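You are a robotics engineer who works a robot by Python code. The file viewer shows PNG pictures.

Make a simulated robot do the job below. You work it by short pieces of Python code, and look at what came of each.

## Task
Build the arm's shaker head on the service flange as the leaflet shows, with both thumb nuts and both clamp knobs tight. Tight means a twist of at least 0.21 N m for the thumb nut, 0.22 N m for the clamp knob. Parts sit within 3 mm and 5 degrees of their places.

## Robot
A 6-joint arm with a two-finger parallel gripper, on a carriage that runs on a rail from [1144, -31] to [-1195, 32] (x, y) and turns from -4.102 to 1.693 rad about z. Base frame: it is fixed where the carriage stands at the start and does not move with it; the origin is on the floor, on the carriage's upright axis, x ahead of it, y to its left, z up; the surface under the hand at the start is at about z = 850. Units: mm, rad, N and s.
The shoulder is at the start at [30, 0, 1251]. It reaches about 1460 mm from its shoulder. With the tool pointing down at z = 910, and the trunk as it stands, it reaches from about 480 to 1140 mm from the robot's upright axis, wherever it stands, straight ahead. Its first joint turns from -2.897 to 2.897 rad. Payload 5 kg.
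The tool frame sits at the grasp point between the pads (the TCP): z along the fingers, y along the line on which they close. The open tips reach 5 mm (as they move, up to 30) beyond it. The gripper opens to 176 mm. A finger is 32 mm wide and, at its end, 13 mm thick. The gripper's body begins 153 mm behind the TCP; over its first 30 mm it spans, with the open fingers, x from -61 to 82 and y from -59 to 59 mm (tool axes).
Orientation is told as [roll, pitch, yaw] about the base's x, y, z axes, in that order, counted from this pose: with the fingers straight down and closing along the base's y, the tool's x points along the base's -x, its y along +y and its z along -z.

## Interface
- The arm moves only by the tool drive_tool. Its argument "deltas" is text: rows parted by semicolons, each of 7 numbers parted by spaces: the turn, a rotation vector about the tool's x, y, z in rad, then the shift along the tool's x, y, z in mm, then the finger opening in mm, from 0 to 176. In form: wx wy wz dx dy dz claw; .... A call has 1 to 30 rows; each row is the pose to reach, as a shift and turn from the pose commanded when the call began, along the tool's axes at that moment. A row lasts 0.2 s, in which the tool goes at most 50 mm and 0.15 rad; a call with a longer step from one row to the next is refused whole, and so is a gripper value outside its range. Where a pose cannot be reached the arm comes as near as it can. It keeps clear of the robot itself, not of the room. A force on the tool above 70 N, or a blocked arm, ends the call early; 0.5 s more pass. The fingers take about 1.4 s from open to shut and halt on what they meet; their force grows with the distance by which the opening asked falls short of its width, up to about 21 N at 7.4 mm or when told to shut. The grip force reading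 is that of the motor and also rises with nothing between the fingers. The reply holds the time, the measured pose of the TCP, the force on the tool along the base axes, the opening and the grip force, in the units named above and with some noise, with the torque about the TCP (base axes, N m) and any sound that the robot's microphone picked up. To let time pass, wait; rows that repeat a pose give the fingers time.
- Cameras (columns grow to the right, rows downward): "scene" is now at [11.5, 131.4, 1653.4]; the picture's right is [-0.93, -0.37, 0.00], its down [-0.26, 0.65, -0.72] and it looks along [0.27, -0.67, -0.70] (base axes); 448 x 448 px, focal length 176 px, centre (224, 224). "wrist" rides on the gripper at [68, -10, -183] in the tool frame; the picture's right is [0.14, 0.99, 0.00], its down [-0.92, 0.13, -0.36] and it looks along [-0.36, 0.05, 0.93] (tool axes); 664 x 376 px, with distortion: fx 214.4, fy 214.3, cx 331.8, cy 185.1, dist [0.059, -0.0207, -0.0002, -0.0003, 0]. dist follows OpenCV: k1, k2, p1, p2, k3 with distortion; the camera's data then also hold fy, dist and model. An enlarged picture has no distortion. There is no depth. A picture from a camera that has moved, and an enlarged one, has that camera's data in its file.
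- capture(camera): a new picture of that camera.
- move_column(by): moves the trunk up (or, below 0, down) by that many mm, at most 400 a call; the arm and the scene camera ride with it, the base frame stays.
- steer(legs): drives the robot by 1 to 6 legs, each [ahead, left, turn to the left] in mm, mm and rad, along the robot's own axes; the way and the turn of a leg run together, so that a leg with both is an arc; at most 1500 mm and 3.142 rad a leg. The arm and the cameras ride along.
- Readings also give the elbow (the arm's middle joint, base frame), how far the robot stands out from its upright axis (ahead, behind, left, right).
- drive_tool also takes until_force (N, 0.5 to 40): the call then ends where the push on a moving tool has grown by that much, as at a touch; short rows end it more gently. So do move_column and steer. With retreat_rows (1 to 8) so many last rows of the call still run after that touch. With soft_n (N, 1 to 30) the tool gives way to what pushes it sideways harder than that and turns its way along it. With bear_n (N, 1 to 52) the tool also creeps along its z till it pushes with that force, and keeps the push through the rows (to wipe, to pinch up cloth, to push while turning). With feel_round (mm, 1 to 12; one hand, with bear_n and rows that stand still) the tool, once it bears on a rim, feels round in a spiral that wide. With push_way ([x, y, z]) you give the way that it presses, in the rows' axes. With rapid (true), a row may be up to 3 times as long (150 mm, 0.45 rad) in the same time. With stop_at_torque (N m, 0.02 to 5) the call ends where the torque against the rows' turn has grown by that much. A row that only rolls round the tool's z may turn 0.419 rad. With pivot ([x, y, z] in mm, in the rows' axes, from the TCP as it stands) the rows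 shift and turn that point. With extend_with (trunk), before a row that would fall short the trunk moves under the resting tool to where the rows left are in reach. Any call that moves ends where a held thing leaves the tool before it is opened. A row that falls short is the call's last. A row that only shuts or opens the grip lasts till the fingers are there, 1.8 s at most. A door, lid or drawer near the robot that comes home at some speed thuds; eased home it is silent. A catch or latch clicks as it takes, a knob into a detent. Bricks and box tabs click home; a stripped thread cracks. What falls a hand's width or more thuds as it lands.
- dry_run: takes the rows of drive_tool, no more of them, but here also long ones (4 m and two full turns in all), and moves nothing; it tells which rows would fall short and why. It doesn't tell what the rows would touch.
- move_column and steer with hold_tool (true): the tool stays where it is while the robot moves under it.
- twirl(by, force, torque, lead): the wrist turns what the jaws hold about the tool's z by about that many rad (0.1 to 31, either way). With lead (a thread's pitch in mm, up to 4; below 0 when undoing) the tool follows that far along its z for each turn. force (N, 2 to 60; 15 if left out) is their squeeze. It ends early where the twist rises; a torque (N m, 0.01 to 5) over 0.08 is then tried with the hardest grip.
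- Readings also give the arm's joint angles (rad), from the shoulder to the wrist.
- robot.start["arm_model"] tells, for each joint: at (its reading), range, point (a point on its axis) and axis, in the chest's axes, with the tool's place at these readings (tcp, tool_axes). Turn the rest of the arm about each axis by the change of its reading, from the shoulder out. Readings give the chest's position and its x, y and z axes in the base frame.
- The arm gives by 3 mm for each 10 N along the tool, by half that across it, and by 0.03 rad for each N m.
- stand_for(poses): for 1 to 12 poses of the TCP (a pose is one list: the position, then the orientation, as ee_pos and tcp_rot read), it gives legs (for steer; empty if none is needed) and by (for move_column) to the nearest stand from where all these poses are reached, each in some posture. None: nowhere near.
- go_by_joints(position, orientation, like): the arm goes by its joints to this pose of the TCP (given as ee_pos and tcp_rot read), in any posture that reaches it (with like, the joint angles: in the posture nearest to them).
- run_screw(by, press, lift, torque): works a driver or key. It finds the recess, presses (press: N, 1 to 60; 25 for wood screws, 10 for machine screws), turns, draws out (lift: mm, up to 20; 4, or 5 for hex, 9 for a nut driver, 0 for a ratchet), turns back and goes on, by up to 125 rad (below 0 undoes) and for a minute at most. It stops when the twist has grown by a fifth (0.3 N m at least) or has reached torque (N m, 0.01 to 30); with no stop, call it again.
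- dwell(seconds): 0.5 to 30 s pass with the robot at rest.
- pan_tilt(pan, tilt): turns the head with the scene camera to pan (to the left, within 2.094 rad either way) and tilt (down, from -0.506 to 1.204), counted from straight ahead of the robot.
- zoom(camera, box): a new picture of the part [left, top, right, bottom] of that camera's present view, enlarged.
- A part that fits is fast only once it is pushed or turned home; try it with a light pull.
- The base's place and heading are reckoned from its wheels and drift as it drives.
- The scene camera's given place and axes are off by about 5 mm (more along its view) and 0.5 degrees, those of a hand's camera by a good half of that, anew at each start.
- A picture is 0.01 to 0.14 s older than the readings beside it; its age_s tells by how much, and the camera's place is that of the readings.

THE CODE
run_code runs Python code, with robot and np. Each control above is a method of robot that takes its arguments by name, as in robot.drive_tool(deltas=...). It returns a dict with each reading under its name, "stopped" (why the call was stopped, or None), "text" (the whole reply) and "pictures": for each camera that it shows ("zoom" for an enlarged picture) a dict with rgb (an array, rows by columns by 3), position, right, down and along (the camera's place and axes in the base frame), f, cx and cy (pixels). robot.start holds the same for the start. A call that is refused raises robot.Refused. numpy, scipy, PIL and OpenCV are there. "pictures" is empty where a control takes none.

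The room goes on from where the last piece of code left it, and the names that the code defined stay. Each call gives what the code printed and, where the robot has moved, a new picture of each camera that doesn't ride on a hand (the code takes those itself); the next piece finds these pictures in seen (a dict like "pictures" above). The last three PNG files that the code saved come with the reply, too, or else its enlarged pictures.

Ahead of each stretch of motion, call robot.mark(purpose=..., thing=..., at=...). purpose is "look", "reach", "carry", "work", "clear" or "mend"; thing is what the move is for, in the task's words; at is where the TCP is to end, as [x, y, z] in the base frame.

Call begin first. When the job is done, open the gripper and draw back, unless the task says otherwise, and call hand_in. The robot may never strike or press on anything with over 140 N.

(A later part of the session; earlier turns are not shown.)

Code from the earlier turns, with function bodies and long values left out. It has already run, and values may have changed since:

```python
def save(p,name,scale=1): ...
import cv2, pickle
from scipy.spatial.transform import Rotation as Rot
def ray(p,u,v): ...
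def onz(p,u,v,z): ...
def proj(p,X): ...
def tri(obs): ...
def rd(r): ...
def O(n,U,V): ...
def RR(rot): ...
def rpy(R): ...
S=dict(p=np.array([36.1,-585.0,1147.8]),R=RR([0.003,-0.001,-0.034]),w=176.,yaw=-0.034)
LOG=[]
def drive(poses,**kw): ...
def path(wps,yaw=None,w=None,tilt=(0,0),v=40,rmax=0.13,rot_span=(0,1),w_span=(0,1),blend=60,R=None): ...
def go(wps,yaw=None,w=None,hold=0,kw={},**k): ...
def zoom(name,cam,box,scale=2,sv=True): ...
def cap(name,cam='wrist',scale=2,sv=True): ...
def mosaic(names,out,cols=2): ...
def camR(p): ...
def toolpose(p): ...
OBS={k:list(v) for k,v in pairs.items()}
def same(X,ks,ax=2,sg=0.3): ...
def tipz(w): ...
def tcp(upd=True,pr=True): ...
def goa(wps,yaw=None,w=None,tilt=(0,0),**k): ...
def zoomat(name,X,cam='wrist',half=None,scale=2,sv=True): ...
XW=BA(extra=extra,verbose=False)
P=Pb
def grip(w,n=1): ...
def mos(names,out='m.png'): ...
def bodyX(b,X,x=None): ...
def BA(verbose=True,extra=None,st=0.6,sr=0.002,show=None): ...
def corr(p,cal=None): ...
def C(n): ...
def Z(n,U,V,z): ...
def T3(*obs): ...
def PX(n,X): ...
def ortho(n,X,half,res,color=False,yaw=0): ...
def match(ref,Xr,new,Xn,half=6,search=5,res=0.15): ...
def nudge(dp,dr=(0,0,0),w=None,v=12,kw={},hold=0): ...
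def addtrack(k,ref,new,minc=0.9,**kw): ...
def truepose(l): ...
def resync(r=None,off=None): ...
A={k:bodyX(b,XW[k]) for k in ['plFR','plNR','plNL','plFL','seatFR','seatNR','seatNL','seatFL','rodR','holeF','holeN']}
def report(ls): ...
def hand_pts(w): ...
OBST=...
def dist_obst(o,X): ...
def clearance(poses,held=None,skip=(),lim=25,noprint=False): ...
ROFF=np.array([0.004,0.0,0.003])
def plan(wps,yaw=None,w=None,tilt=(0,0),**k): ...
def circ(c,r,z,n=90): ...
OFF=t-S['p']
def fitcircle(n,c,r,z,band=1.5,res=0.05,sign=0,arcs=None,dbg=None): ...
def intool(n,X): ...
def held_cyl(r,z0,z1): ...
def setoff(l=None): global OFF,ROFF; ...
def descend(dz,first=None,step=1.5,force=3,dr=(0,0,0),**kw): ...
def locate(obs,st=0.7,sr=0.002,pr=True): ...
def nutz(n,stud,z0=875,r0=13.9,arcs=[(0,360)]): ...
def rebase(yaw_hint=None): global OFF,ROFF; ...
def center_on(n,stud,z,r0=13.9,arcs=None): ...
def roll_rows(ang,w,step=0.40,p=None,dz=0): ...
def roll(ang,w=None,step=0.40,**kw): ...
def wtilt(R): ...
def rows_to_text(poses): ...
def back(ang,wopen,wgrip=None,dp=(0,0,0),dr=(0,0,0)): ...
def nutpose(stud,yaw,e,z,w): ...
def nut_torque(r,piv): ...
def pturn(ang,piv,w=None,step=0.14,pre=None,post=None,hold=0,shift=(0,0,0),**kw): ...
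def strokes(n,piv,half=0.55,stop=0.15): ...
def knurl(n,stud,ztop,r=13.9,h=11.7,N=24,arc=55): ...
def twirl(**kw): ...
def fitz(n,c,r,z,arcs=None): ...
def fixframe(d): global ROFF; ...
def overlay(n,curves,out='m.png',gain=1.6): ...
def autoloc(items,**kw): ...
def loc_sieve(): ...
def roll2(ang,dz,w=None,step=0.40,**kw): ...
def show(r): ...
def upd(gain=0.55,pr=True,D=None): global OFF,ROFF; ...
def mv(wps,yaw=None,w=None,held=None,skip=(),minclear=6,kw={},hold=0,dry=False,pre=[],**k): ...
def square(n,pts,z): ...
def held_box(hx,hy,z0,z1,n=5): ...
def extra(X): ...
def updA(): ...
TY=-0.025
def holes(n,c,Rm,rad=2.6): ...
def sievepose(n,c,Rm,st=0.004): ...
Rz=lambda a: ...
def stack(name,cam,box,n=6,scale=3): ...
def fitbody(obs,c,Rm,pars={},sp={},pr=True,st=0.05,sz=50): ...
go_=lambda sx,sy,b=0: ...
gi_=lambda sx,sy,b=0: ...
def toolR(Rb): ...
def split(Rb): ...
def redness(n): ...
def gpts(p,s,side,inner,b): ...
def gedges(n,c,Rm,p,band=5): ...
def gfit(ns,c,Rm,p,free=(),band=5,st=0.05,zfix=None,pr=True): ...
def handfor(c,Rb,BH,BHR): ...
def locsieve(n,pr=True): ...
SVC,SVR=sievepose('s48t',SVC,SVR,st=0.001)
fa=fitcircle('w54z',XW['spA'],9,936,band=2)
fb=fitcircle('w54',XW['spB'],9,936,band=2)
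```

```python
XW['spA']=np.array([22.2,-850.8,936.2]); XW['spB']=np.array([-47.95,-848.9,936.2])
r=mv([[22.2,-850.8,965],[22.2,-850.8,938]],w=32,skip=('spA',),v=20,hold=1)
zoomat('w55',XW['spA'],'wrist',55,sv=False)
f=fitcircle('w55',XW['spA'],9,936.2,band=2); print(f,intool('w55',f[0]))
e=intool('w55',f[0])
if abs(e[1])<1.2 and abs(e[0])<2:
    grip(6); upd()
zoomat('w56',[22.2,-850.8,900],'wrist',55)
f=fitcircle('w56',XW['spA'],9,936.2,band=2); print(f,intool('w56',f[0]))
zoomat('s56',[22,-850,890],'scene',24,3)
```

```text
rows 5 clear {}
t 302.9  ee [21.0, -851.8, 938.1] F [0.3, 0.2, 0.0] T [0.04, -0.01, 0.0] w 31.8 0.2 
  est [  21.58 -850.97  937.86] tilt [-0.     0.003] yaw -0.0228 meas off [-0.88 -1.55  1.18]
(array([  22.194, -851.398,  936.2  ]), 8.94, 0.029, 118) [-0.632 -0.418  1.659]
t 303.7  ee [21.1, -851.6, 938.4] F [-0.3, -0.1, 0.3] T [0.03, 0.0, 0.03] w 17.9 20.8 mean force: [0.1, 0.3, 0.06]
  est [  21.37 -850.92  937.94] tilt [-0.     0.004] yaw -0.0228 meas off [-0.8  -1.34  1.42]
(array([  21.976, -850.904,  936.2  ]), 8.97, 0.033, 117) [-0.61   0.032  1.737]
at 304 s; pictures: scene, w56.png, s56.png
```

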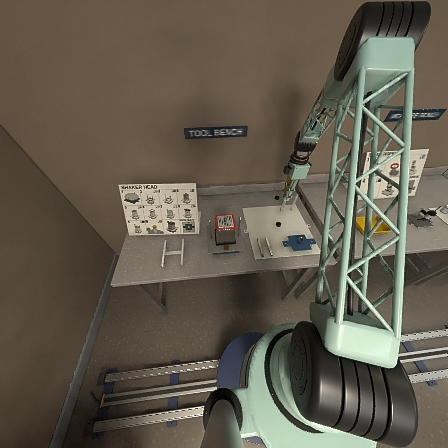

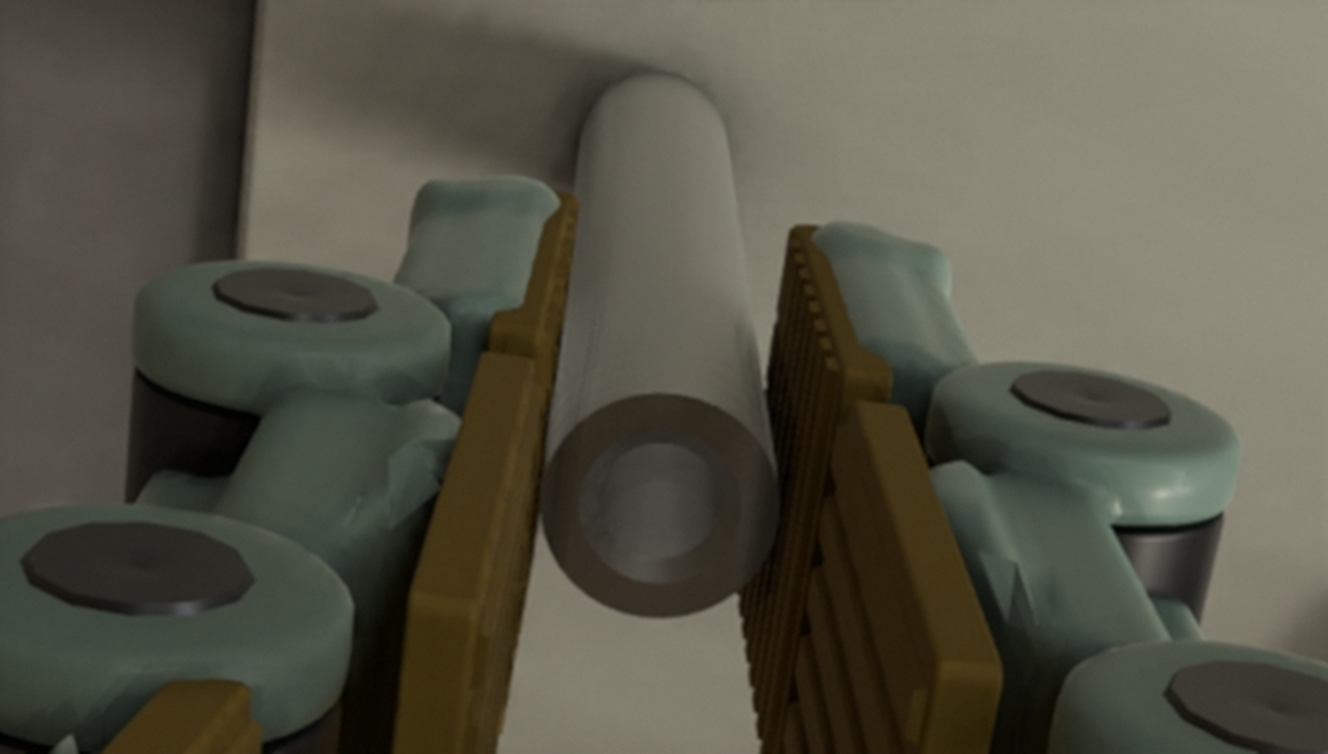

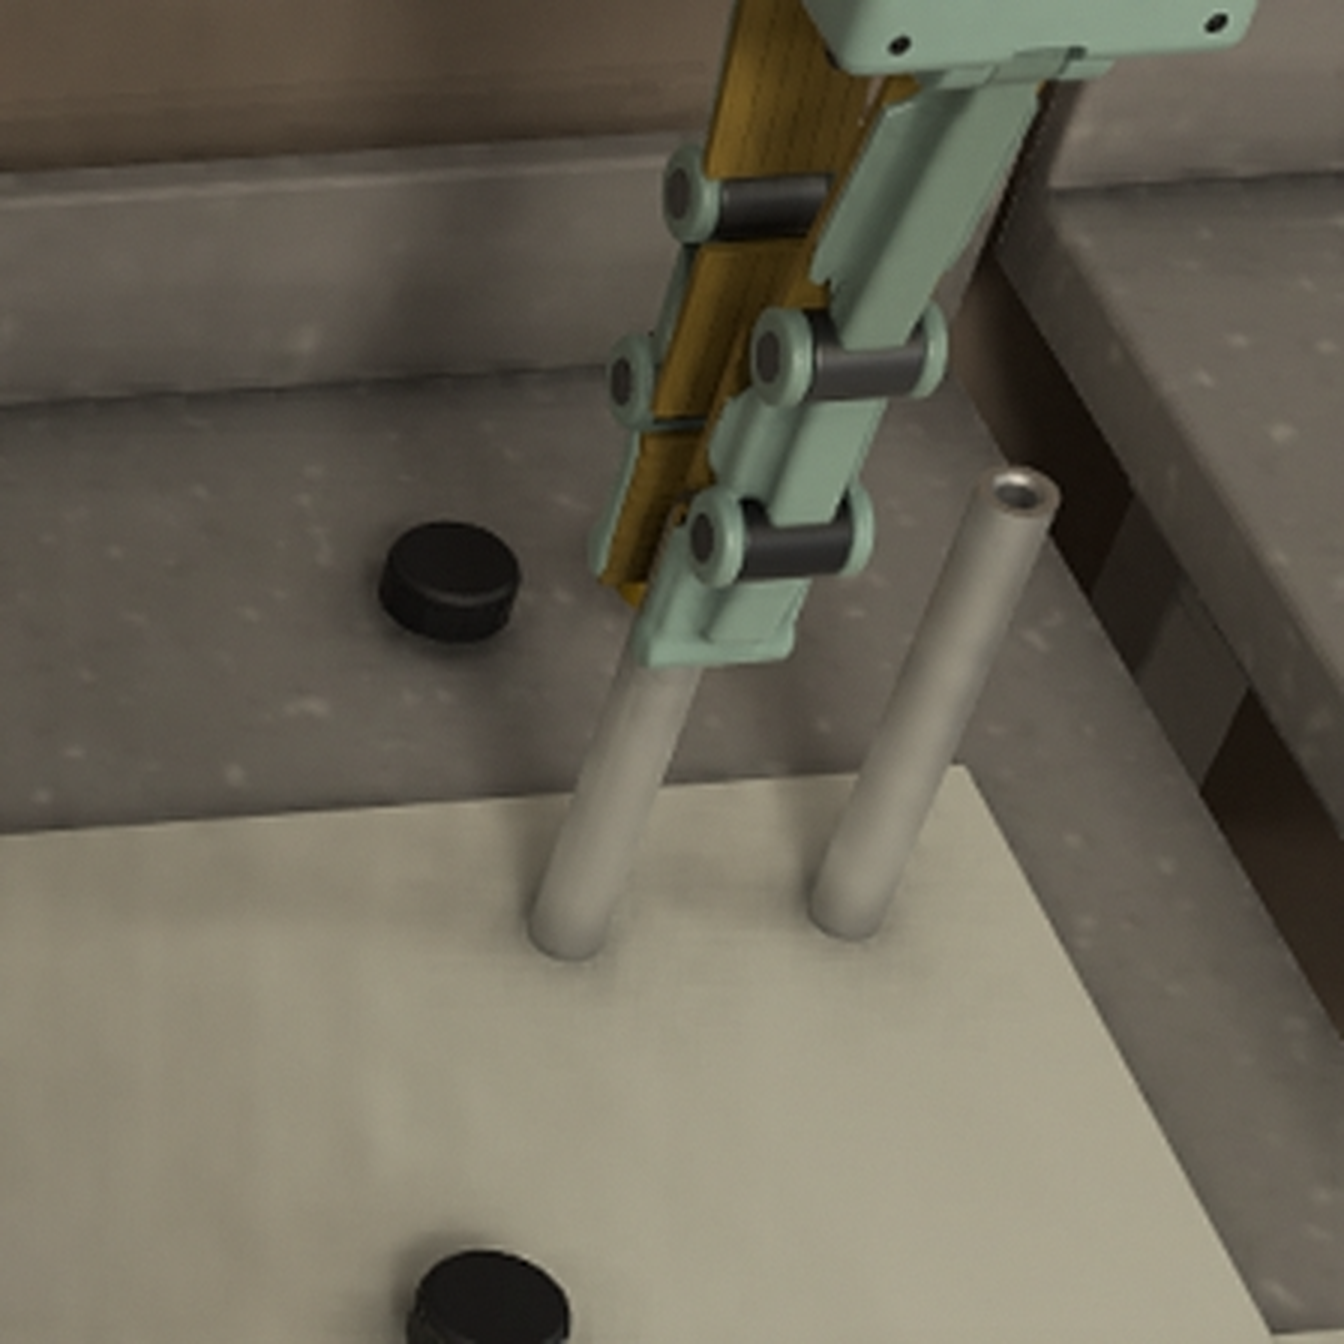

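```python
OBST.pop('spA')
t,R=truepose(len(LOG)-1); SPT=intool('w56',f[0]); SPB=SPT+R.T@np.array([0,0,-132.9]); print(SPT,SPB)
hsp=np.vstack([held_cyl(9,z,z) for z in np.linspace(2,134.6,8)])
robot.mark(purpose='carry',thing='spacer',at=[512.2,-644.4,990])
tl=wtilt(R); Rh=Rot.from_rotvec([tl[0],tl[1],0]).as_matrix()@RR([0,0,-0.025]); tp=A['rodL']+[0,0,7]-Rh@SPB; print(tp,tl)
r=mv([[t[0],t[1],1120],[300,-720,1172],[tp[0],tp[1],1172],tp],yaw=-0.025,tilt=tl,held=hsp,skip=('board','bench'),v=42,blend=45,hold=1)
zoomat('w57',A['rodL']+[0,0,30],'wrist',55)
zoomat('s57',A['rodL']+[0,0,25],'scene',20,3)
zoomat('s57b',[22,-850,850],'scene',16,3)
```

```text
[-0.61   0.032  1.737] [ -1.154   0.068 134.636]
[ 512.162 -644.446 1150.672] [-0.     0.004]
  rows 22 clear {'rodL': (7.8, 21)}
t 308.4  ee [510.1, -644.8, 1151.3] F [-0.8, -0.6, -0.8] T [-0.01, -0.02, 0.04] w 17.9 20.6 
  est [ 511.07 -644.88 1150.65] tilt [-0.     0.003] yaw -0.0227 meas off [-1.91 -1.9   1.33]
at 308 s; pictures: scene, w57.png, s57.png, s57b.png
```

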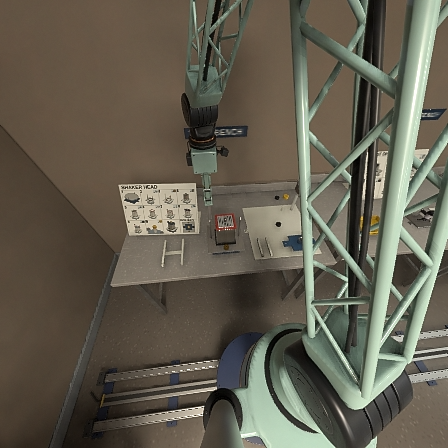

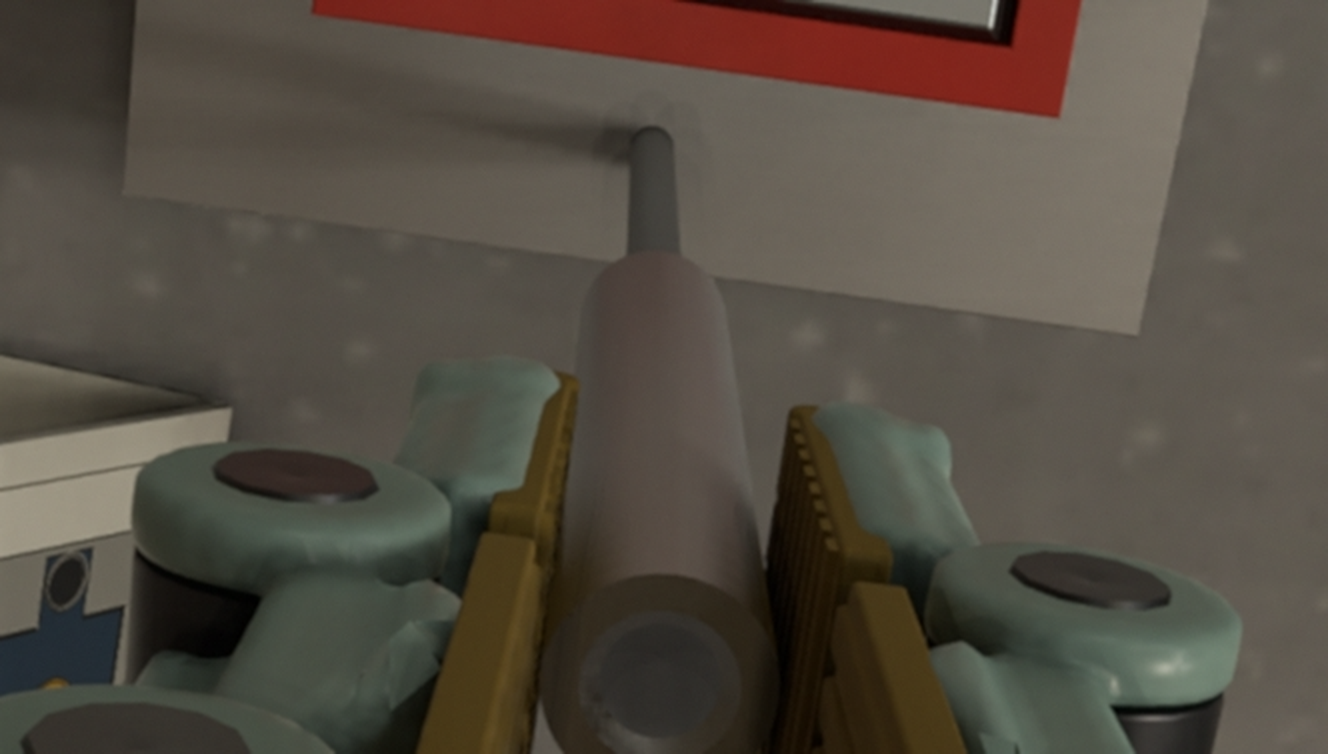

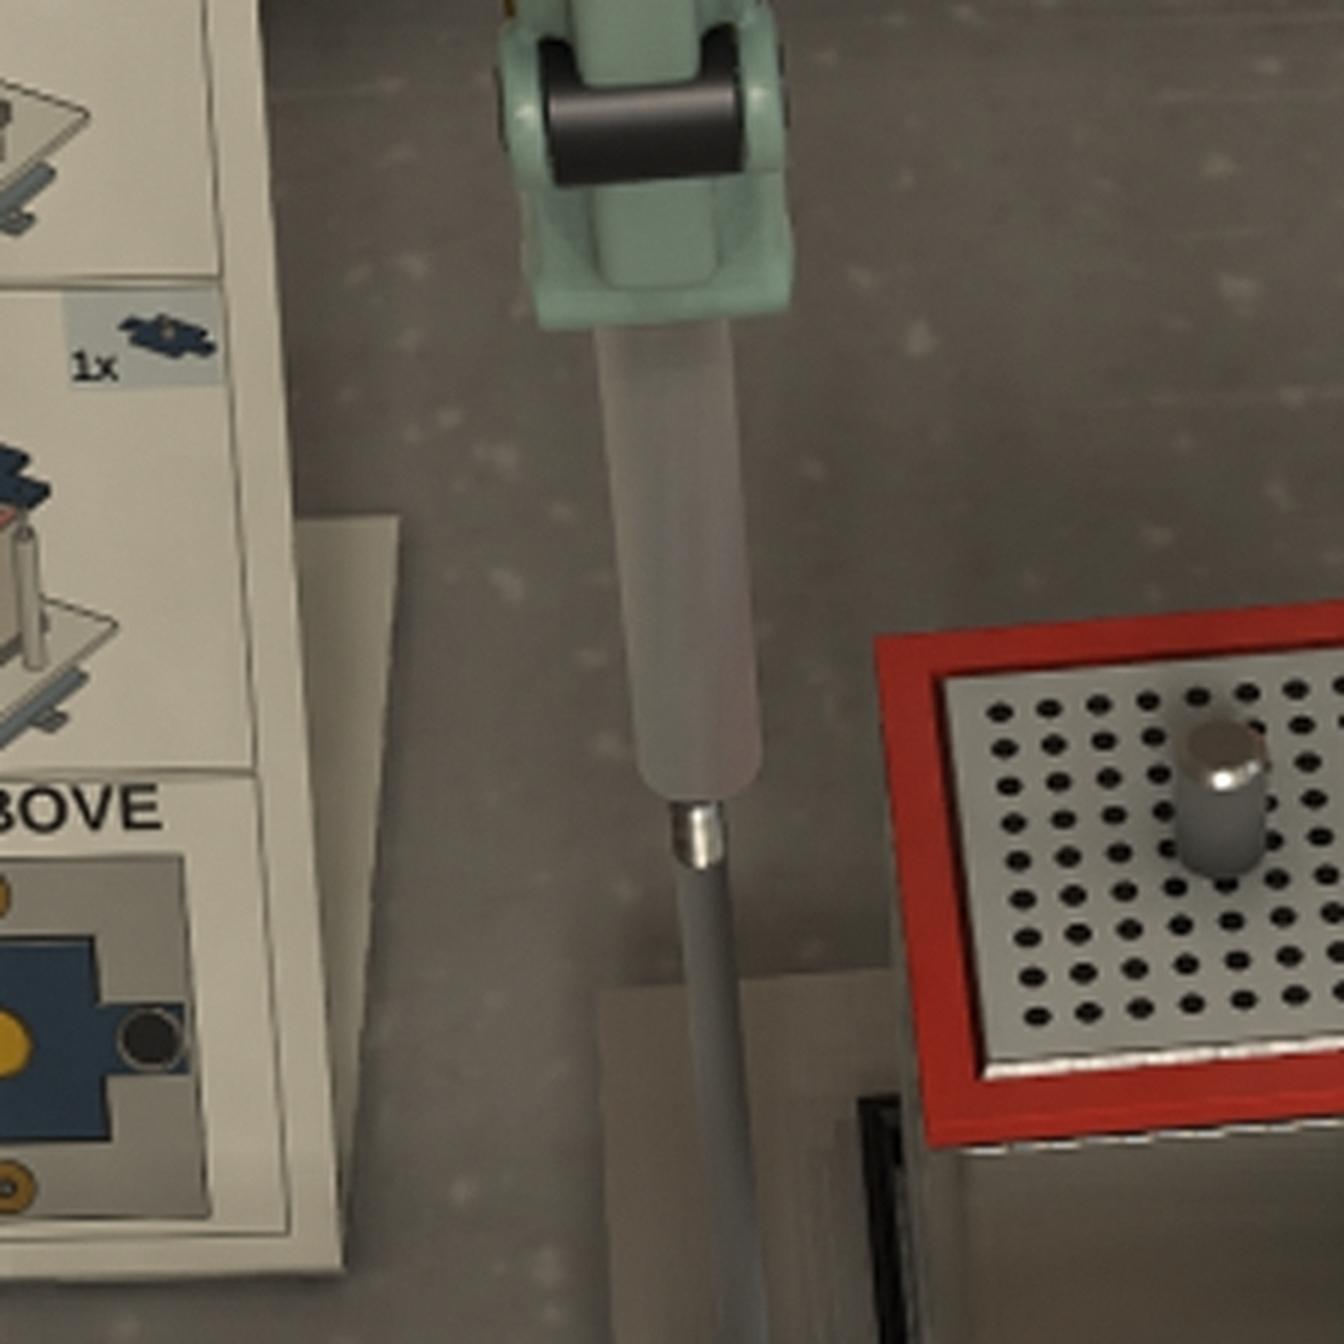

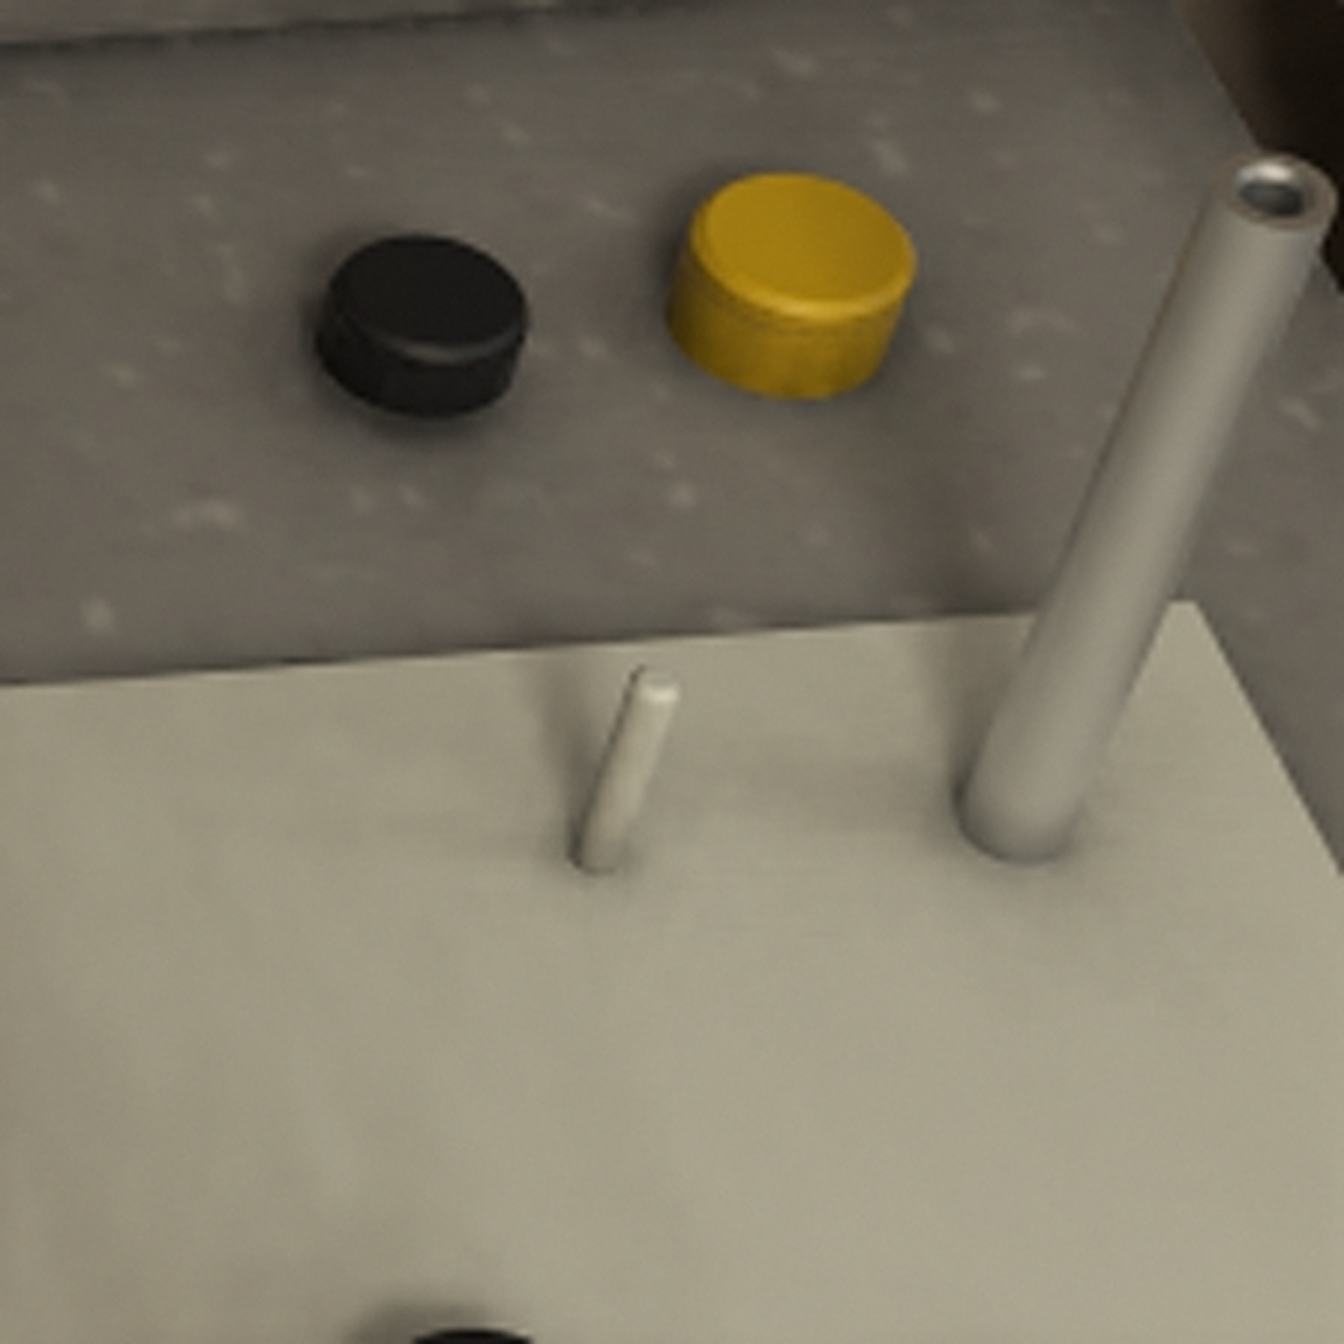

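```python
OBST['pegA']=('c',22.2,-850.8,4,845)
def cylfit(n,c0,c1,r,zs,band=1.8):
    """lateral offset (mm, along the direction across the view) of a near-vertical cylinder, at heights zs"""
    im=cv2.GaussianBlur(np.asarray(P[n]['rgb']).astype(np.float32),(0,0),0.7); cam=C(n); out=[]
    c0=np.array(c0,float); c1=np.array(c1,float)
    for z in zs:
        c=c0+(c1-c0)*(z-c0[2])/(c1[2]-c0[2]); v=c-np.asarray(cam['position']); D=np.linalg.norm(v[:2]); v=np.r_[v[:2]/D,0]; u=np.array([-v[1],v[0],0]); es=[]
        for s in (-1,1):
            k=np.arange(-band,band+.001,0.05); al=np.arcsin(r/D); dirn=s*u*np.cos(al)-v*np.sin(al); acc=0
            for dz in np.linspace(-3,3,7):
                pts=c+[0,0,dz]+np.outer(r+k,dirn); q=(proj(cam,pts)-0.5).astype(np.float32)
                acc=acc+cv2.remap(im,q[None,:,0],q[None,:,1],cv2.INTER_CUBIC)[0]
            g=np.linalg.norm(np.gradient(cv2.GaussianBlur(acc,(1,5),0),axis=0),axis=1); j=g[2:-2].argmax()+2; es.append(r+k[j])
        out.append((z,round((es[1]-es[0])/2,2),round((es[0]+es[1])/2,2)))
    return np.round(u,3),out
zoomat('w57s',SVC,'wrist',70,sv=False)
(t,R),nh=locsieve('w57s'); print(nh,t.round(2),rpy(R).round(4))
top=t+R@SPT; bot=t+R@SPB; print('pred',top.round(2),bot.round(2))
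rl=A['rodL']; rb=rl*[1,1,0]+[0,0,855.4]
for n in ('s57','w57'):
    print(n,'spacer',cylfit(n,bot,top,9,[1022,1035,1060,1080]))
    print(n,'rod',cylfit(n,rb,rl,4,[870,900,930,960,985],band=1.5))
overlay('w57',[circ(bot[:2],9,bot[2],24),circ(top[:2],9,top[2],24),circ(rb[:2],4,855.4,12)],out='m.png')
overlay('s57',[circ(bot[:2],9,bot[2],24),circ(rl[:2],4,rl[2]-12,12)],out='m2.png')
```

```text
67 [ 510.81 -644.49 1151.21] [ 0.     0.004 -0.022]
pred [ 511.41 -644.47 1149.47] [ 511.46 -644.43 1016.57]
s57 spacer (array([ 1.   , -0.014,  0.   ]), [(1022, np.float64(0.28), np.float64(9.03)), (1035, np.float64(0.23), np.float64(9.03)), (1060, np.float64(0.35), np.float64(8.95)), (1080, np.float64(0.28), np.float64(9.13))])
s57 rod (array([ 1.   , -0.011,  0.   ]), [(870, np.float64(-0.15), np.float64(2.75)), (900, np.float64(0.33), np.float64(4.03)), (930, np.float64(0.25), np.float64(4.05)), (960, np.float64(0.33), np.float64(3.93)), (985, np.float64(0.28), np.float64(3.98))])
w57 spacer (array([-0.13 ,  0.992,  0.   ]), [(1022, np.float64(-0.15), np.float64(9.0)), (1035, np.float64(-0.15), np.float64(9.0)), (1060, np.float64(-0.88), np.float64(9.78)), (1080, np.float64(0.2), np.float64(8.7))])
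w57 rod (array([-0.128,  0.992,  0.   ]), [(870, np.float64(0.53), np.float64(3.68)), (900, np.float64(0.1), np.float64(3.8)), (930, np.float64(0.18), np.float64(3.73)), (960, np.float64(0.23), np.float64(3.88)), (985, np.float64(-0.35), np.float64(4.4))])
at 308 s; pictures: m.png, m2.png
```

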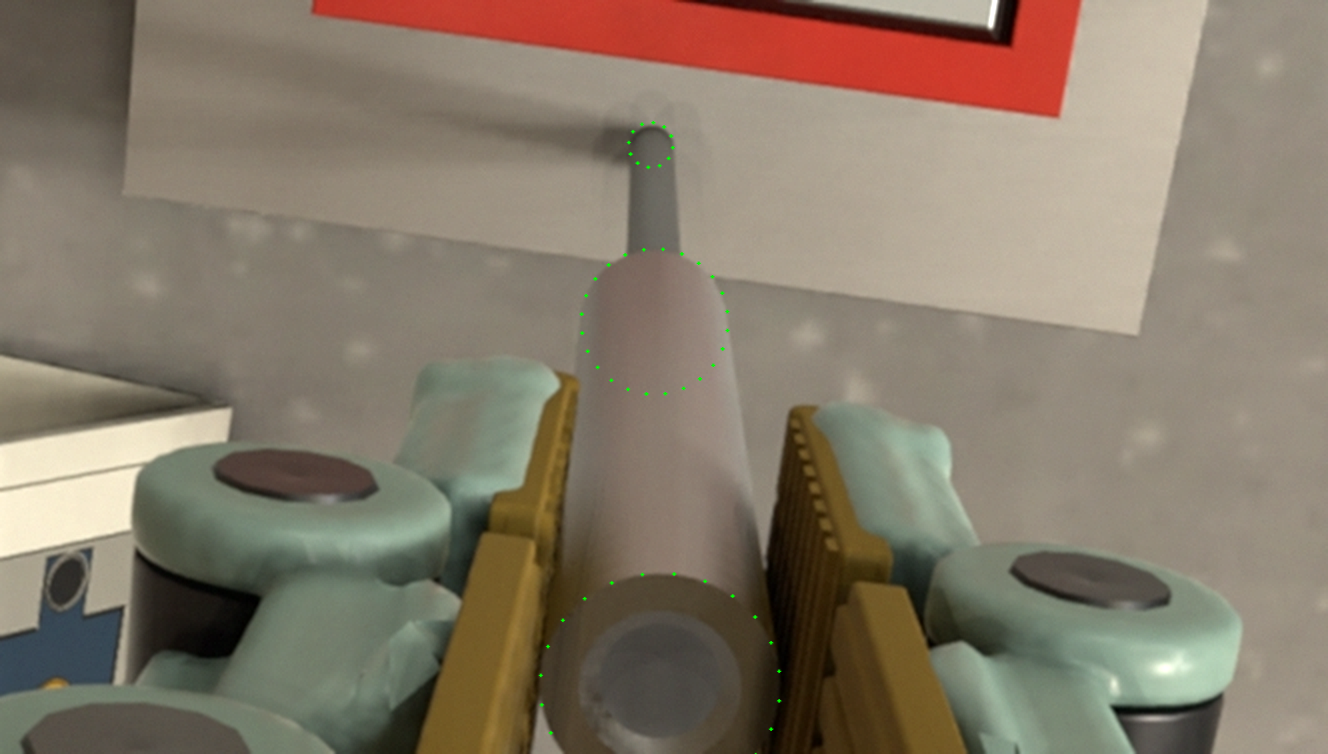

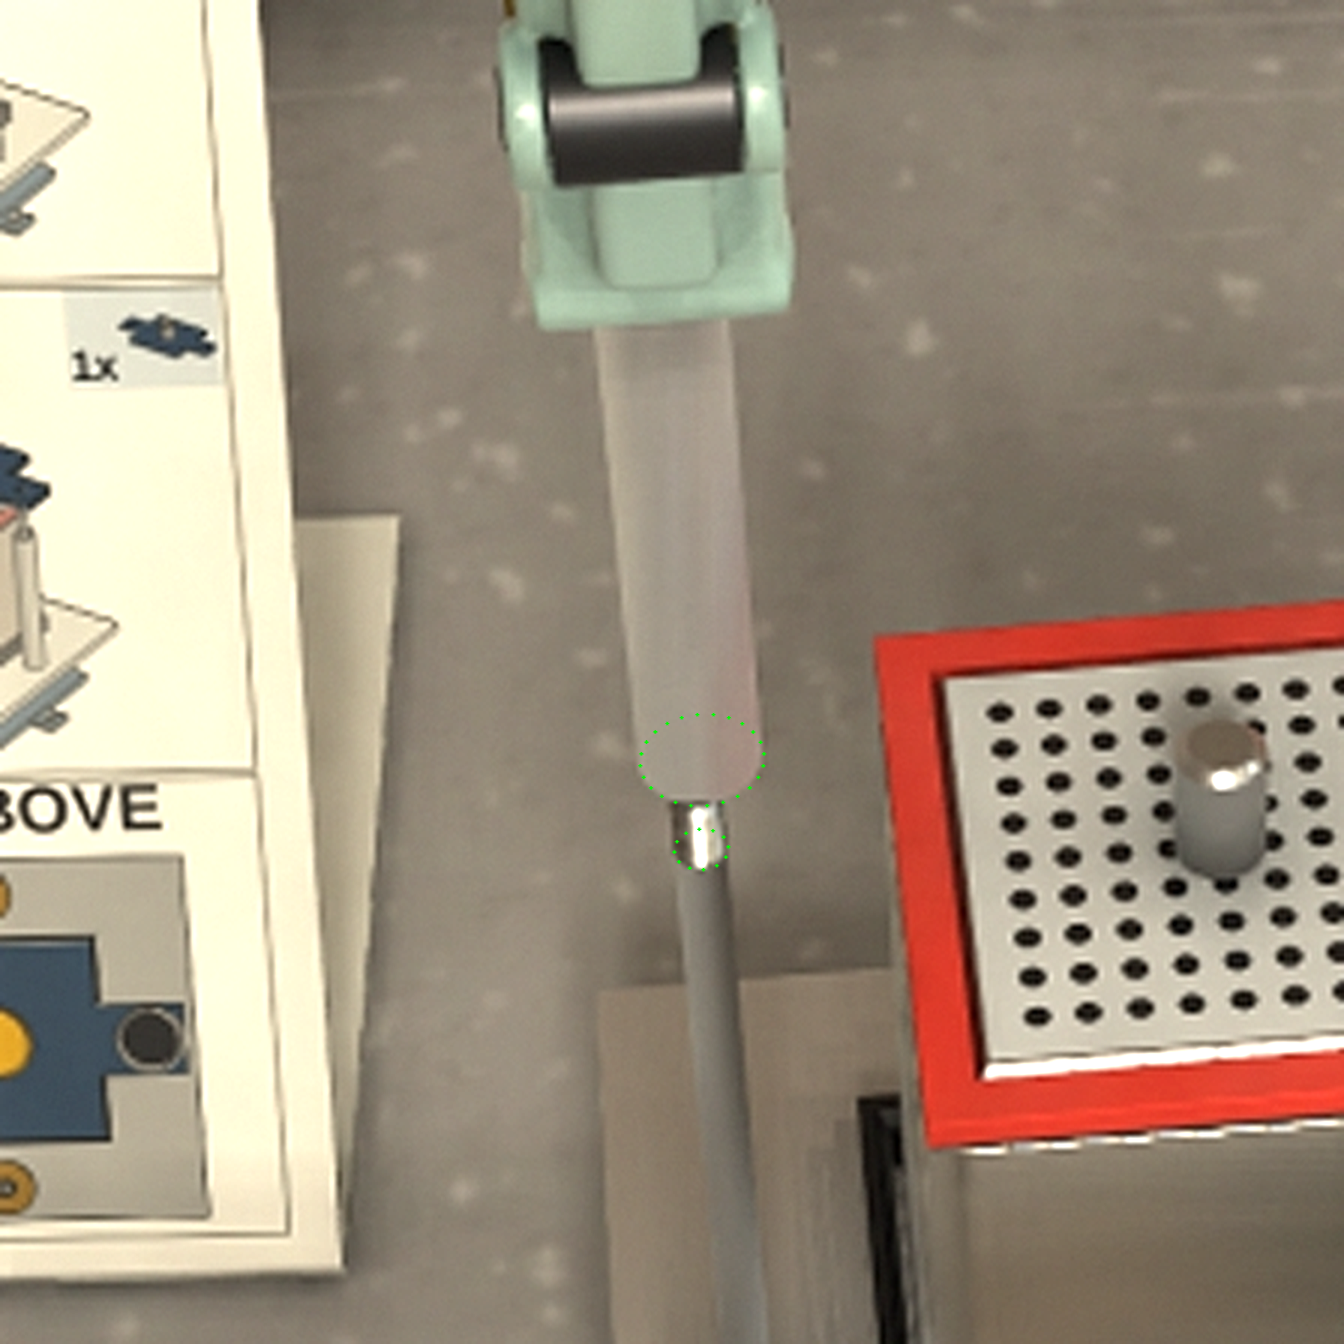

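```python
r=descend(160.5,first=[1.3,0.35,-2.5],step=8,force=5)
zoomat('w58',A['rodL']-[0,0,20],'wrist',55)
zoom('s58','scene',[196,205,256,265],3)
```

```text
t 314.1 stopped in row 18: the force on the tool changed by as much  ee [514.3, -644.4, 1033.2] F [-3.8, -0.8, -0.8] T [0.02, 0.13, 0.03] w 17.9 20.4 
  est [ 512.75 -644.15 1032.13] tilt [0.001 0.008] yaw -0.023 meas off [-0.37 -1.46  1.9 ]
at 314 s; pictures: scene, w58.png, s58.png
```

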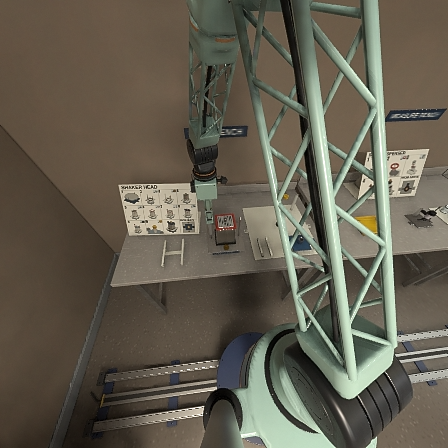

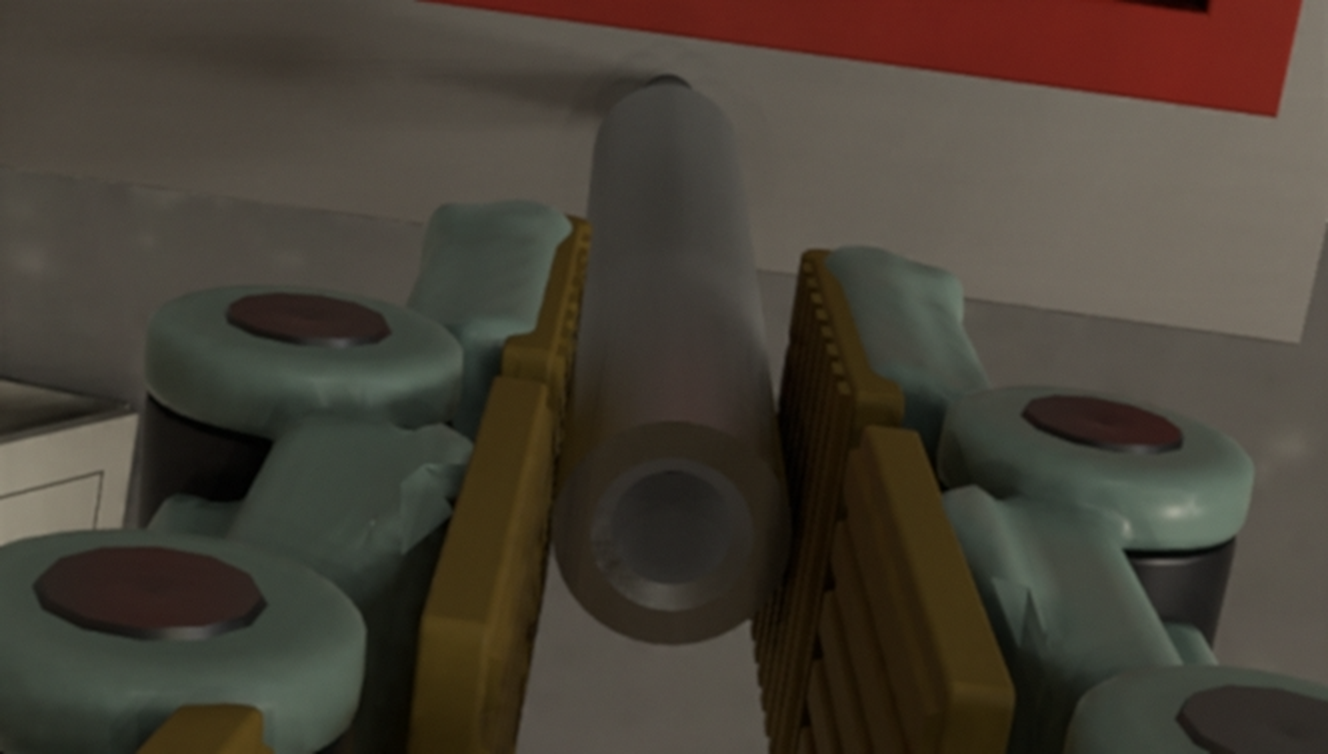

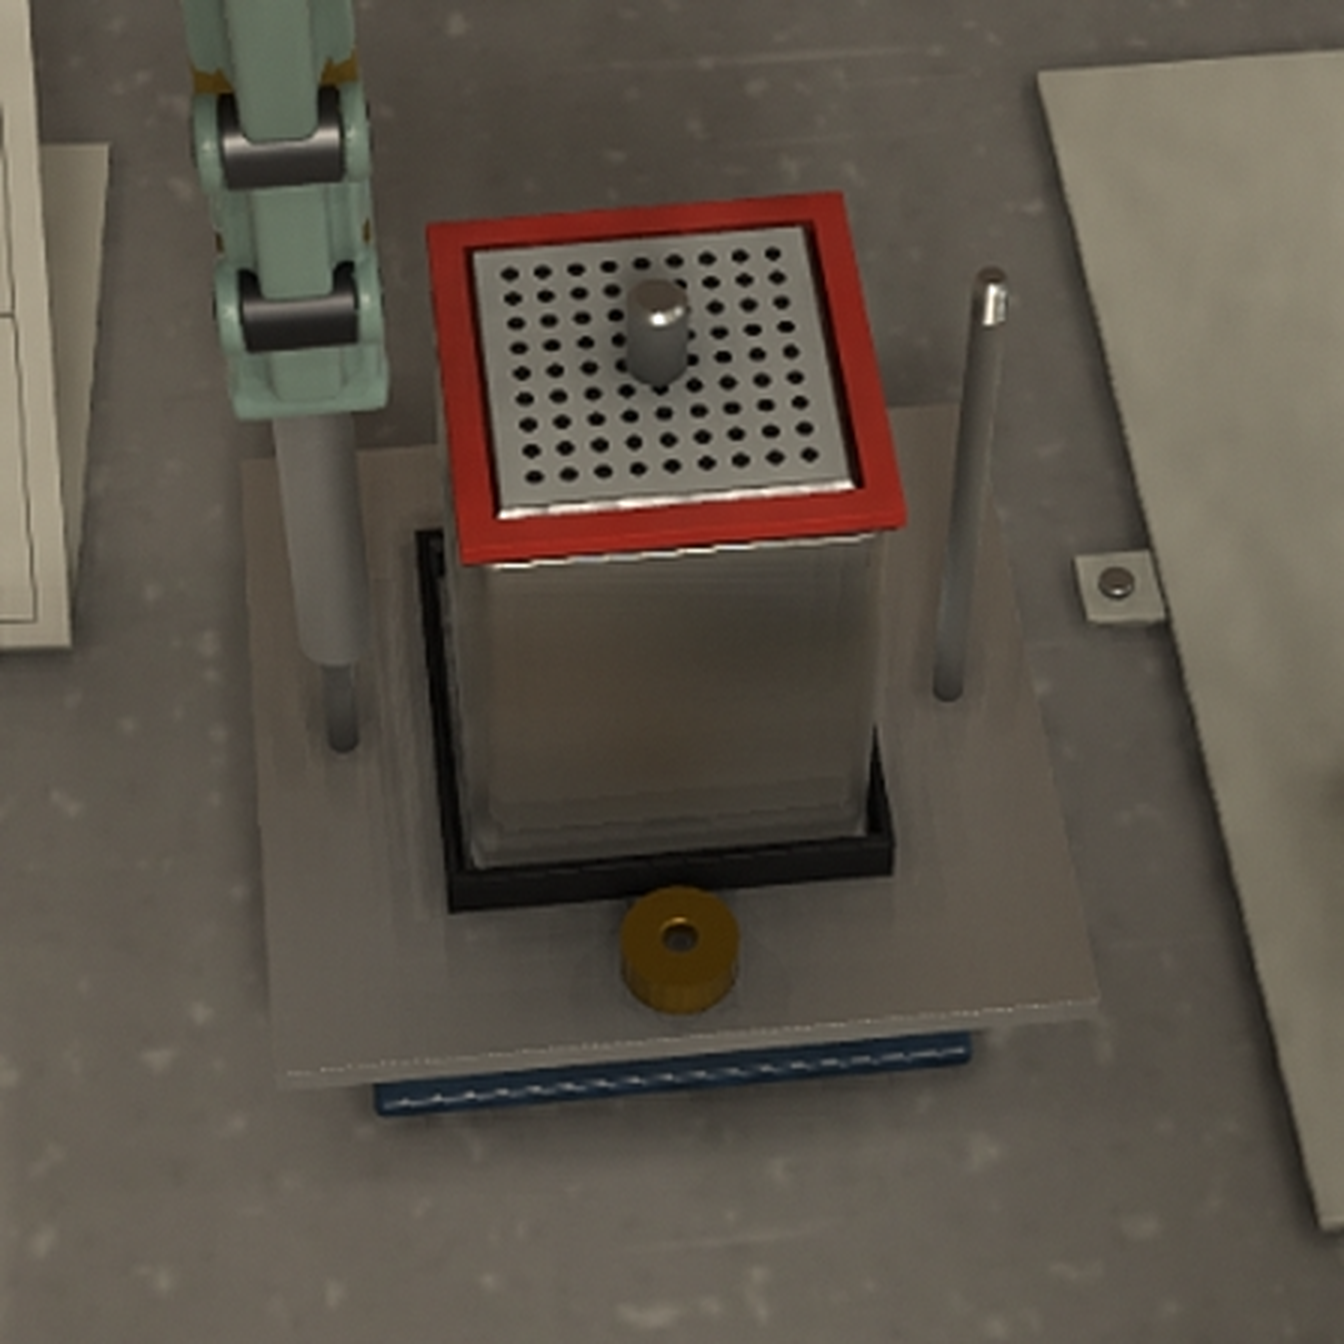

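```python
zoomat('w58s',SVC,'wrist',80,sv=False)
(t,R),nh=locsieve('w58s'); print(nh,t.round(2),rpy(R).round(4),(t+R@SPT).round(2))
p0=S['p'].copy()
poses=[(p0+[-1.3,0,-1.5],S['R'],S['w'])]+[(p0+[-1.3-0.008*d,0,-d],S['R'],S['w']) for d in (8,16,24,32,37,40,42,43.5,45)]
r=drive(poses,until_force=6)
if r['stopped']:
    est=resync(r); S['p'][2]=est[2]-OFF[2]-0.3*max(0,r['contact_force'][2]); LOG[-1]['p']=S['p'].copy()
upd(0.4)
zoomat('w59',A['rodL']-[0,0,20],'wrist',55)
zoom('s59','scene',[196,205,256,265],3)
```

```text
63 [ 513.26 -644.3  1032.62] [ 0.     0.008 -0.022] [ 513.86 -644.28 1030.88]
t 317.3 stopped in row 10: the force on the tool changed by as much  ee [511.4, -644.0, 989.7] F [-0.5, -0.3, 0.2] T [0.02, 0.02, -0.02] w 17.9 20.0 
  est [ 511.76 -644.5   989.52] tilt [-0.002  0.006] yaw -0.0232 meas off [-0.43 -2.09  2.44]
at 317 s; pictures: scene, w59.png, s59.png
```

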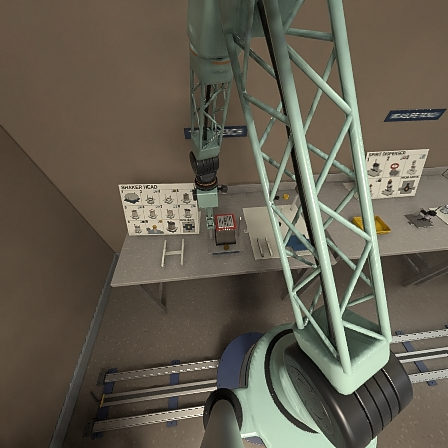

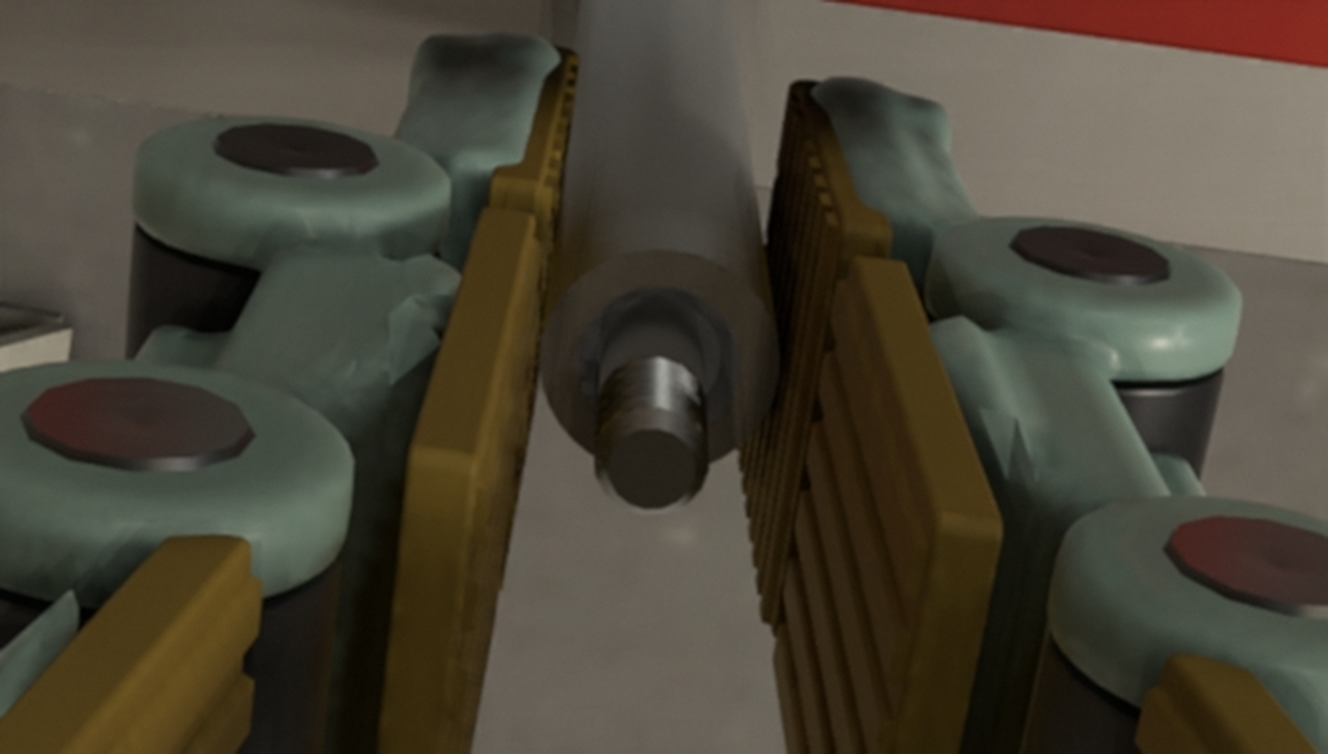

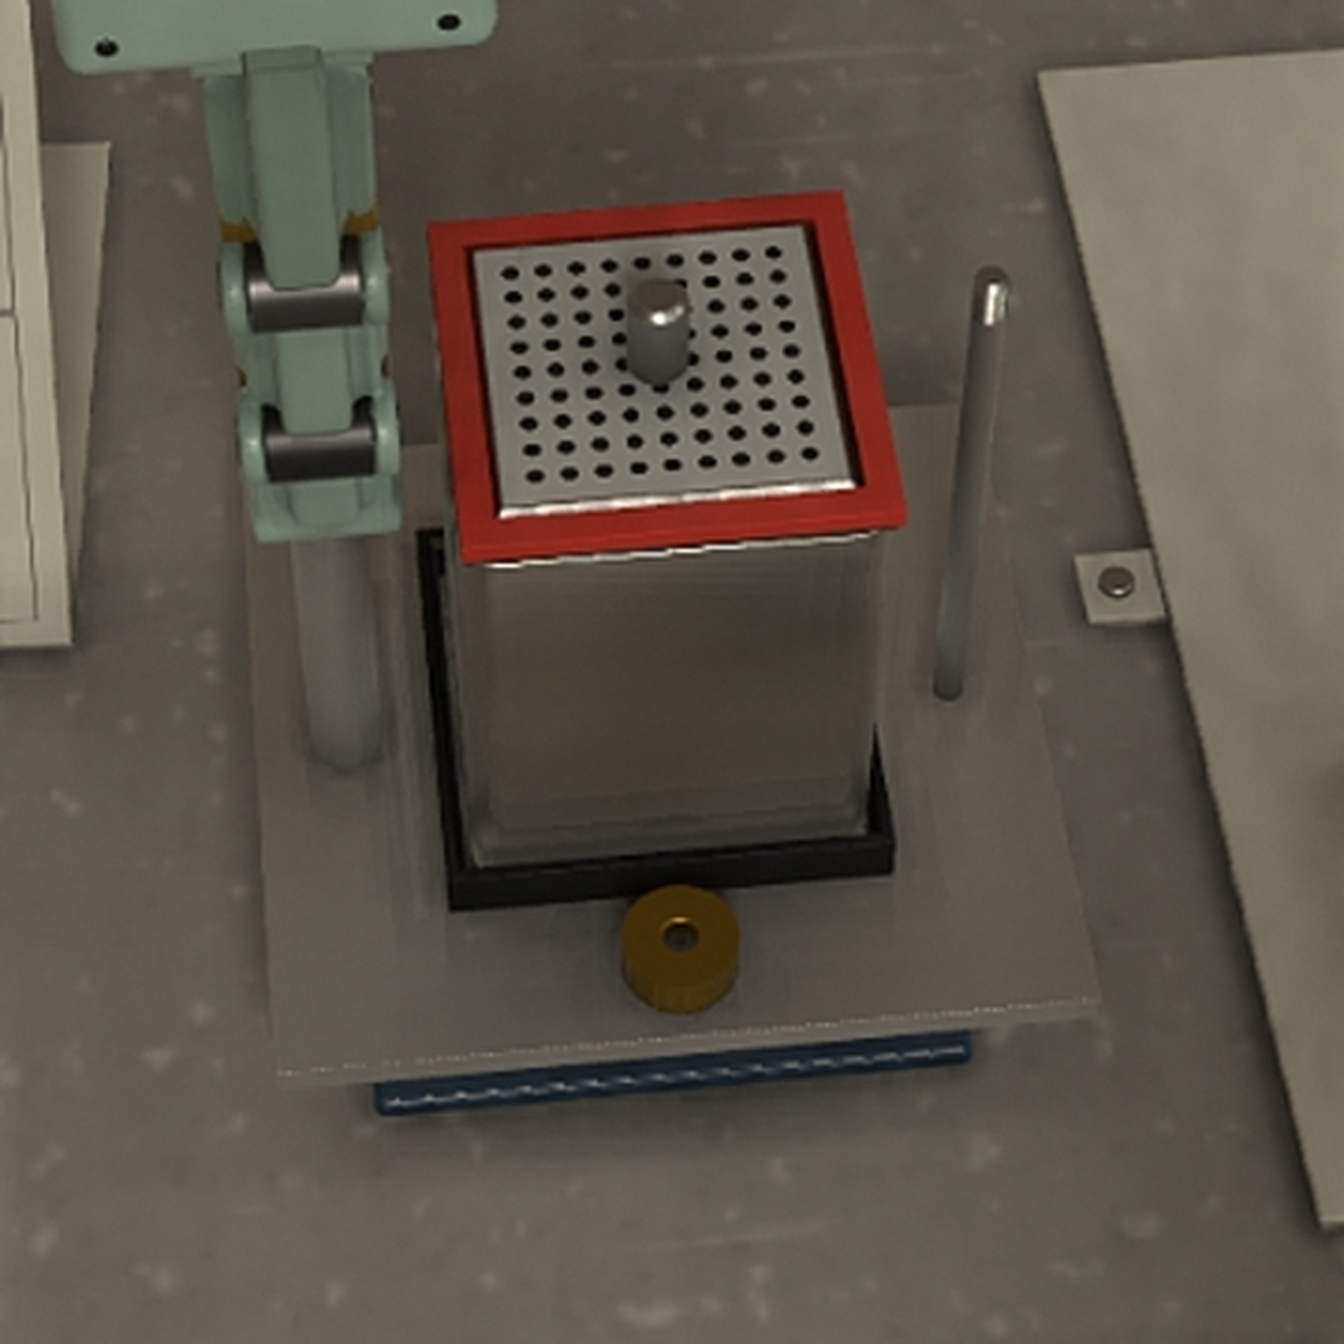

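```python
zoomat('w59s',SVC,'wrist',90,sv=False)
(t,R),nh=locsieve('w59s'); print(nh,t.round(2),rpy(R).round(4),(t+R@SPT).round(2),ROFF)
print('rod top',fitcircle('w59',A['rodL'],2.95,A['rodL'][2],band=0.8))
fixframe([0,-0.004,0])
OBST['spL']=('c',512.8,-644.4,9,988.3)
robot.mark(purpose='clear',thing='spacer',at=[512.2,-644.4,1052])
pre=[(S['p'].copy(),S['R'].copy(),32.0)]
r=mv([[t[0],t[1],1050]],w=34,pre=pre,skip=('spL',),v=35)
robot.mark(purpose='reach',thing='second spacer',at=[-47.95,-848.9,938])
r=mv([[490,-660,1064],[200,-770,1060],[-47.95,-848.9,1020],[-47.95,-848.9,980]],yaw=-0.025,w=40,v=48,blend=50)
zoomat('w60',XW['spB'],'wrist',55)
f=fitcircle('w60',XW['spB'],9,936.2,band=3); print(f,intool('w60',f[0]))
```

```text
60 [ 511.91 -643.62  990.17] [-0.003  0.006 -0.022] [ 512.51 -643.61  988.43] [-0.002  0.002  0.004]
rod top (array([ 512.893, -644.211, 1009.032]), 2.93, 0.036, 92)
  rows 3 clear {'rodL': (2.2, 0), 'tube': (11.4, 0), 'sieve': (11.5, 1)}
Traceback (most recent call last):
  File "code111", line 8, in <module>
    r=mv([[t[0],t[1],1050]],w=34,pre=pre,skip=('spL',),v=35)
  File "code71", line 20, in mv
    assert c>=minclear,('clearance',c); assert len(poses)<=30,len(poses)
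           ^^^^^^^^^^^
AssertionError: ('clearance', 2.2)
at 317 s; pictures: 582_zoom.png
```

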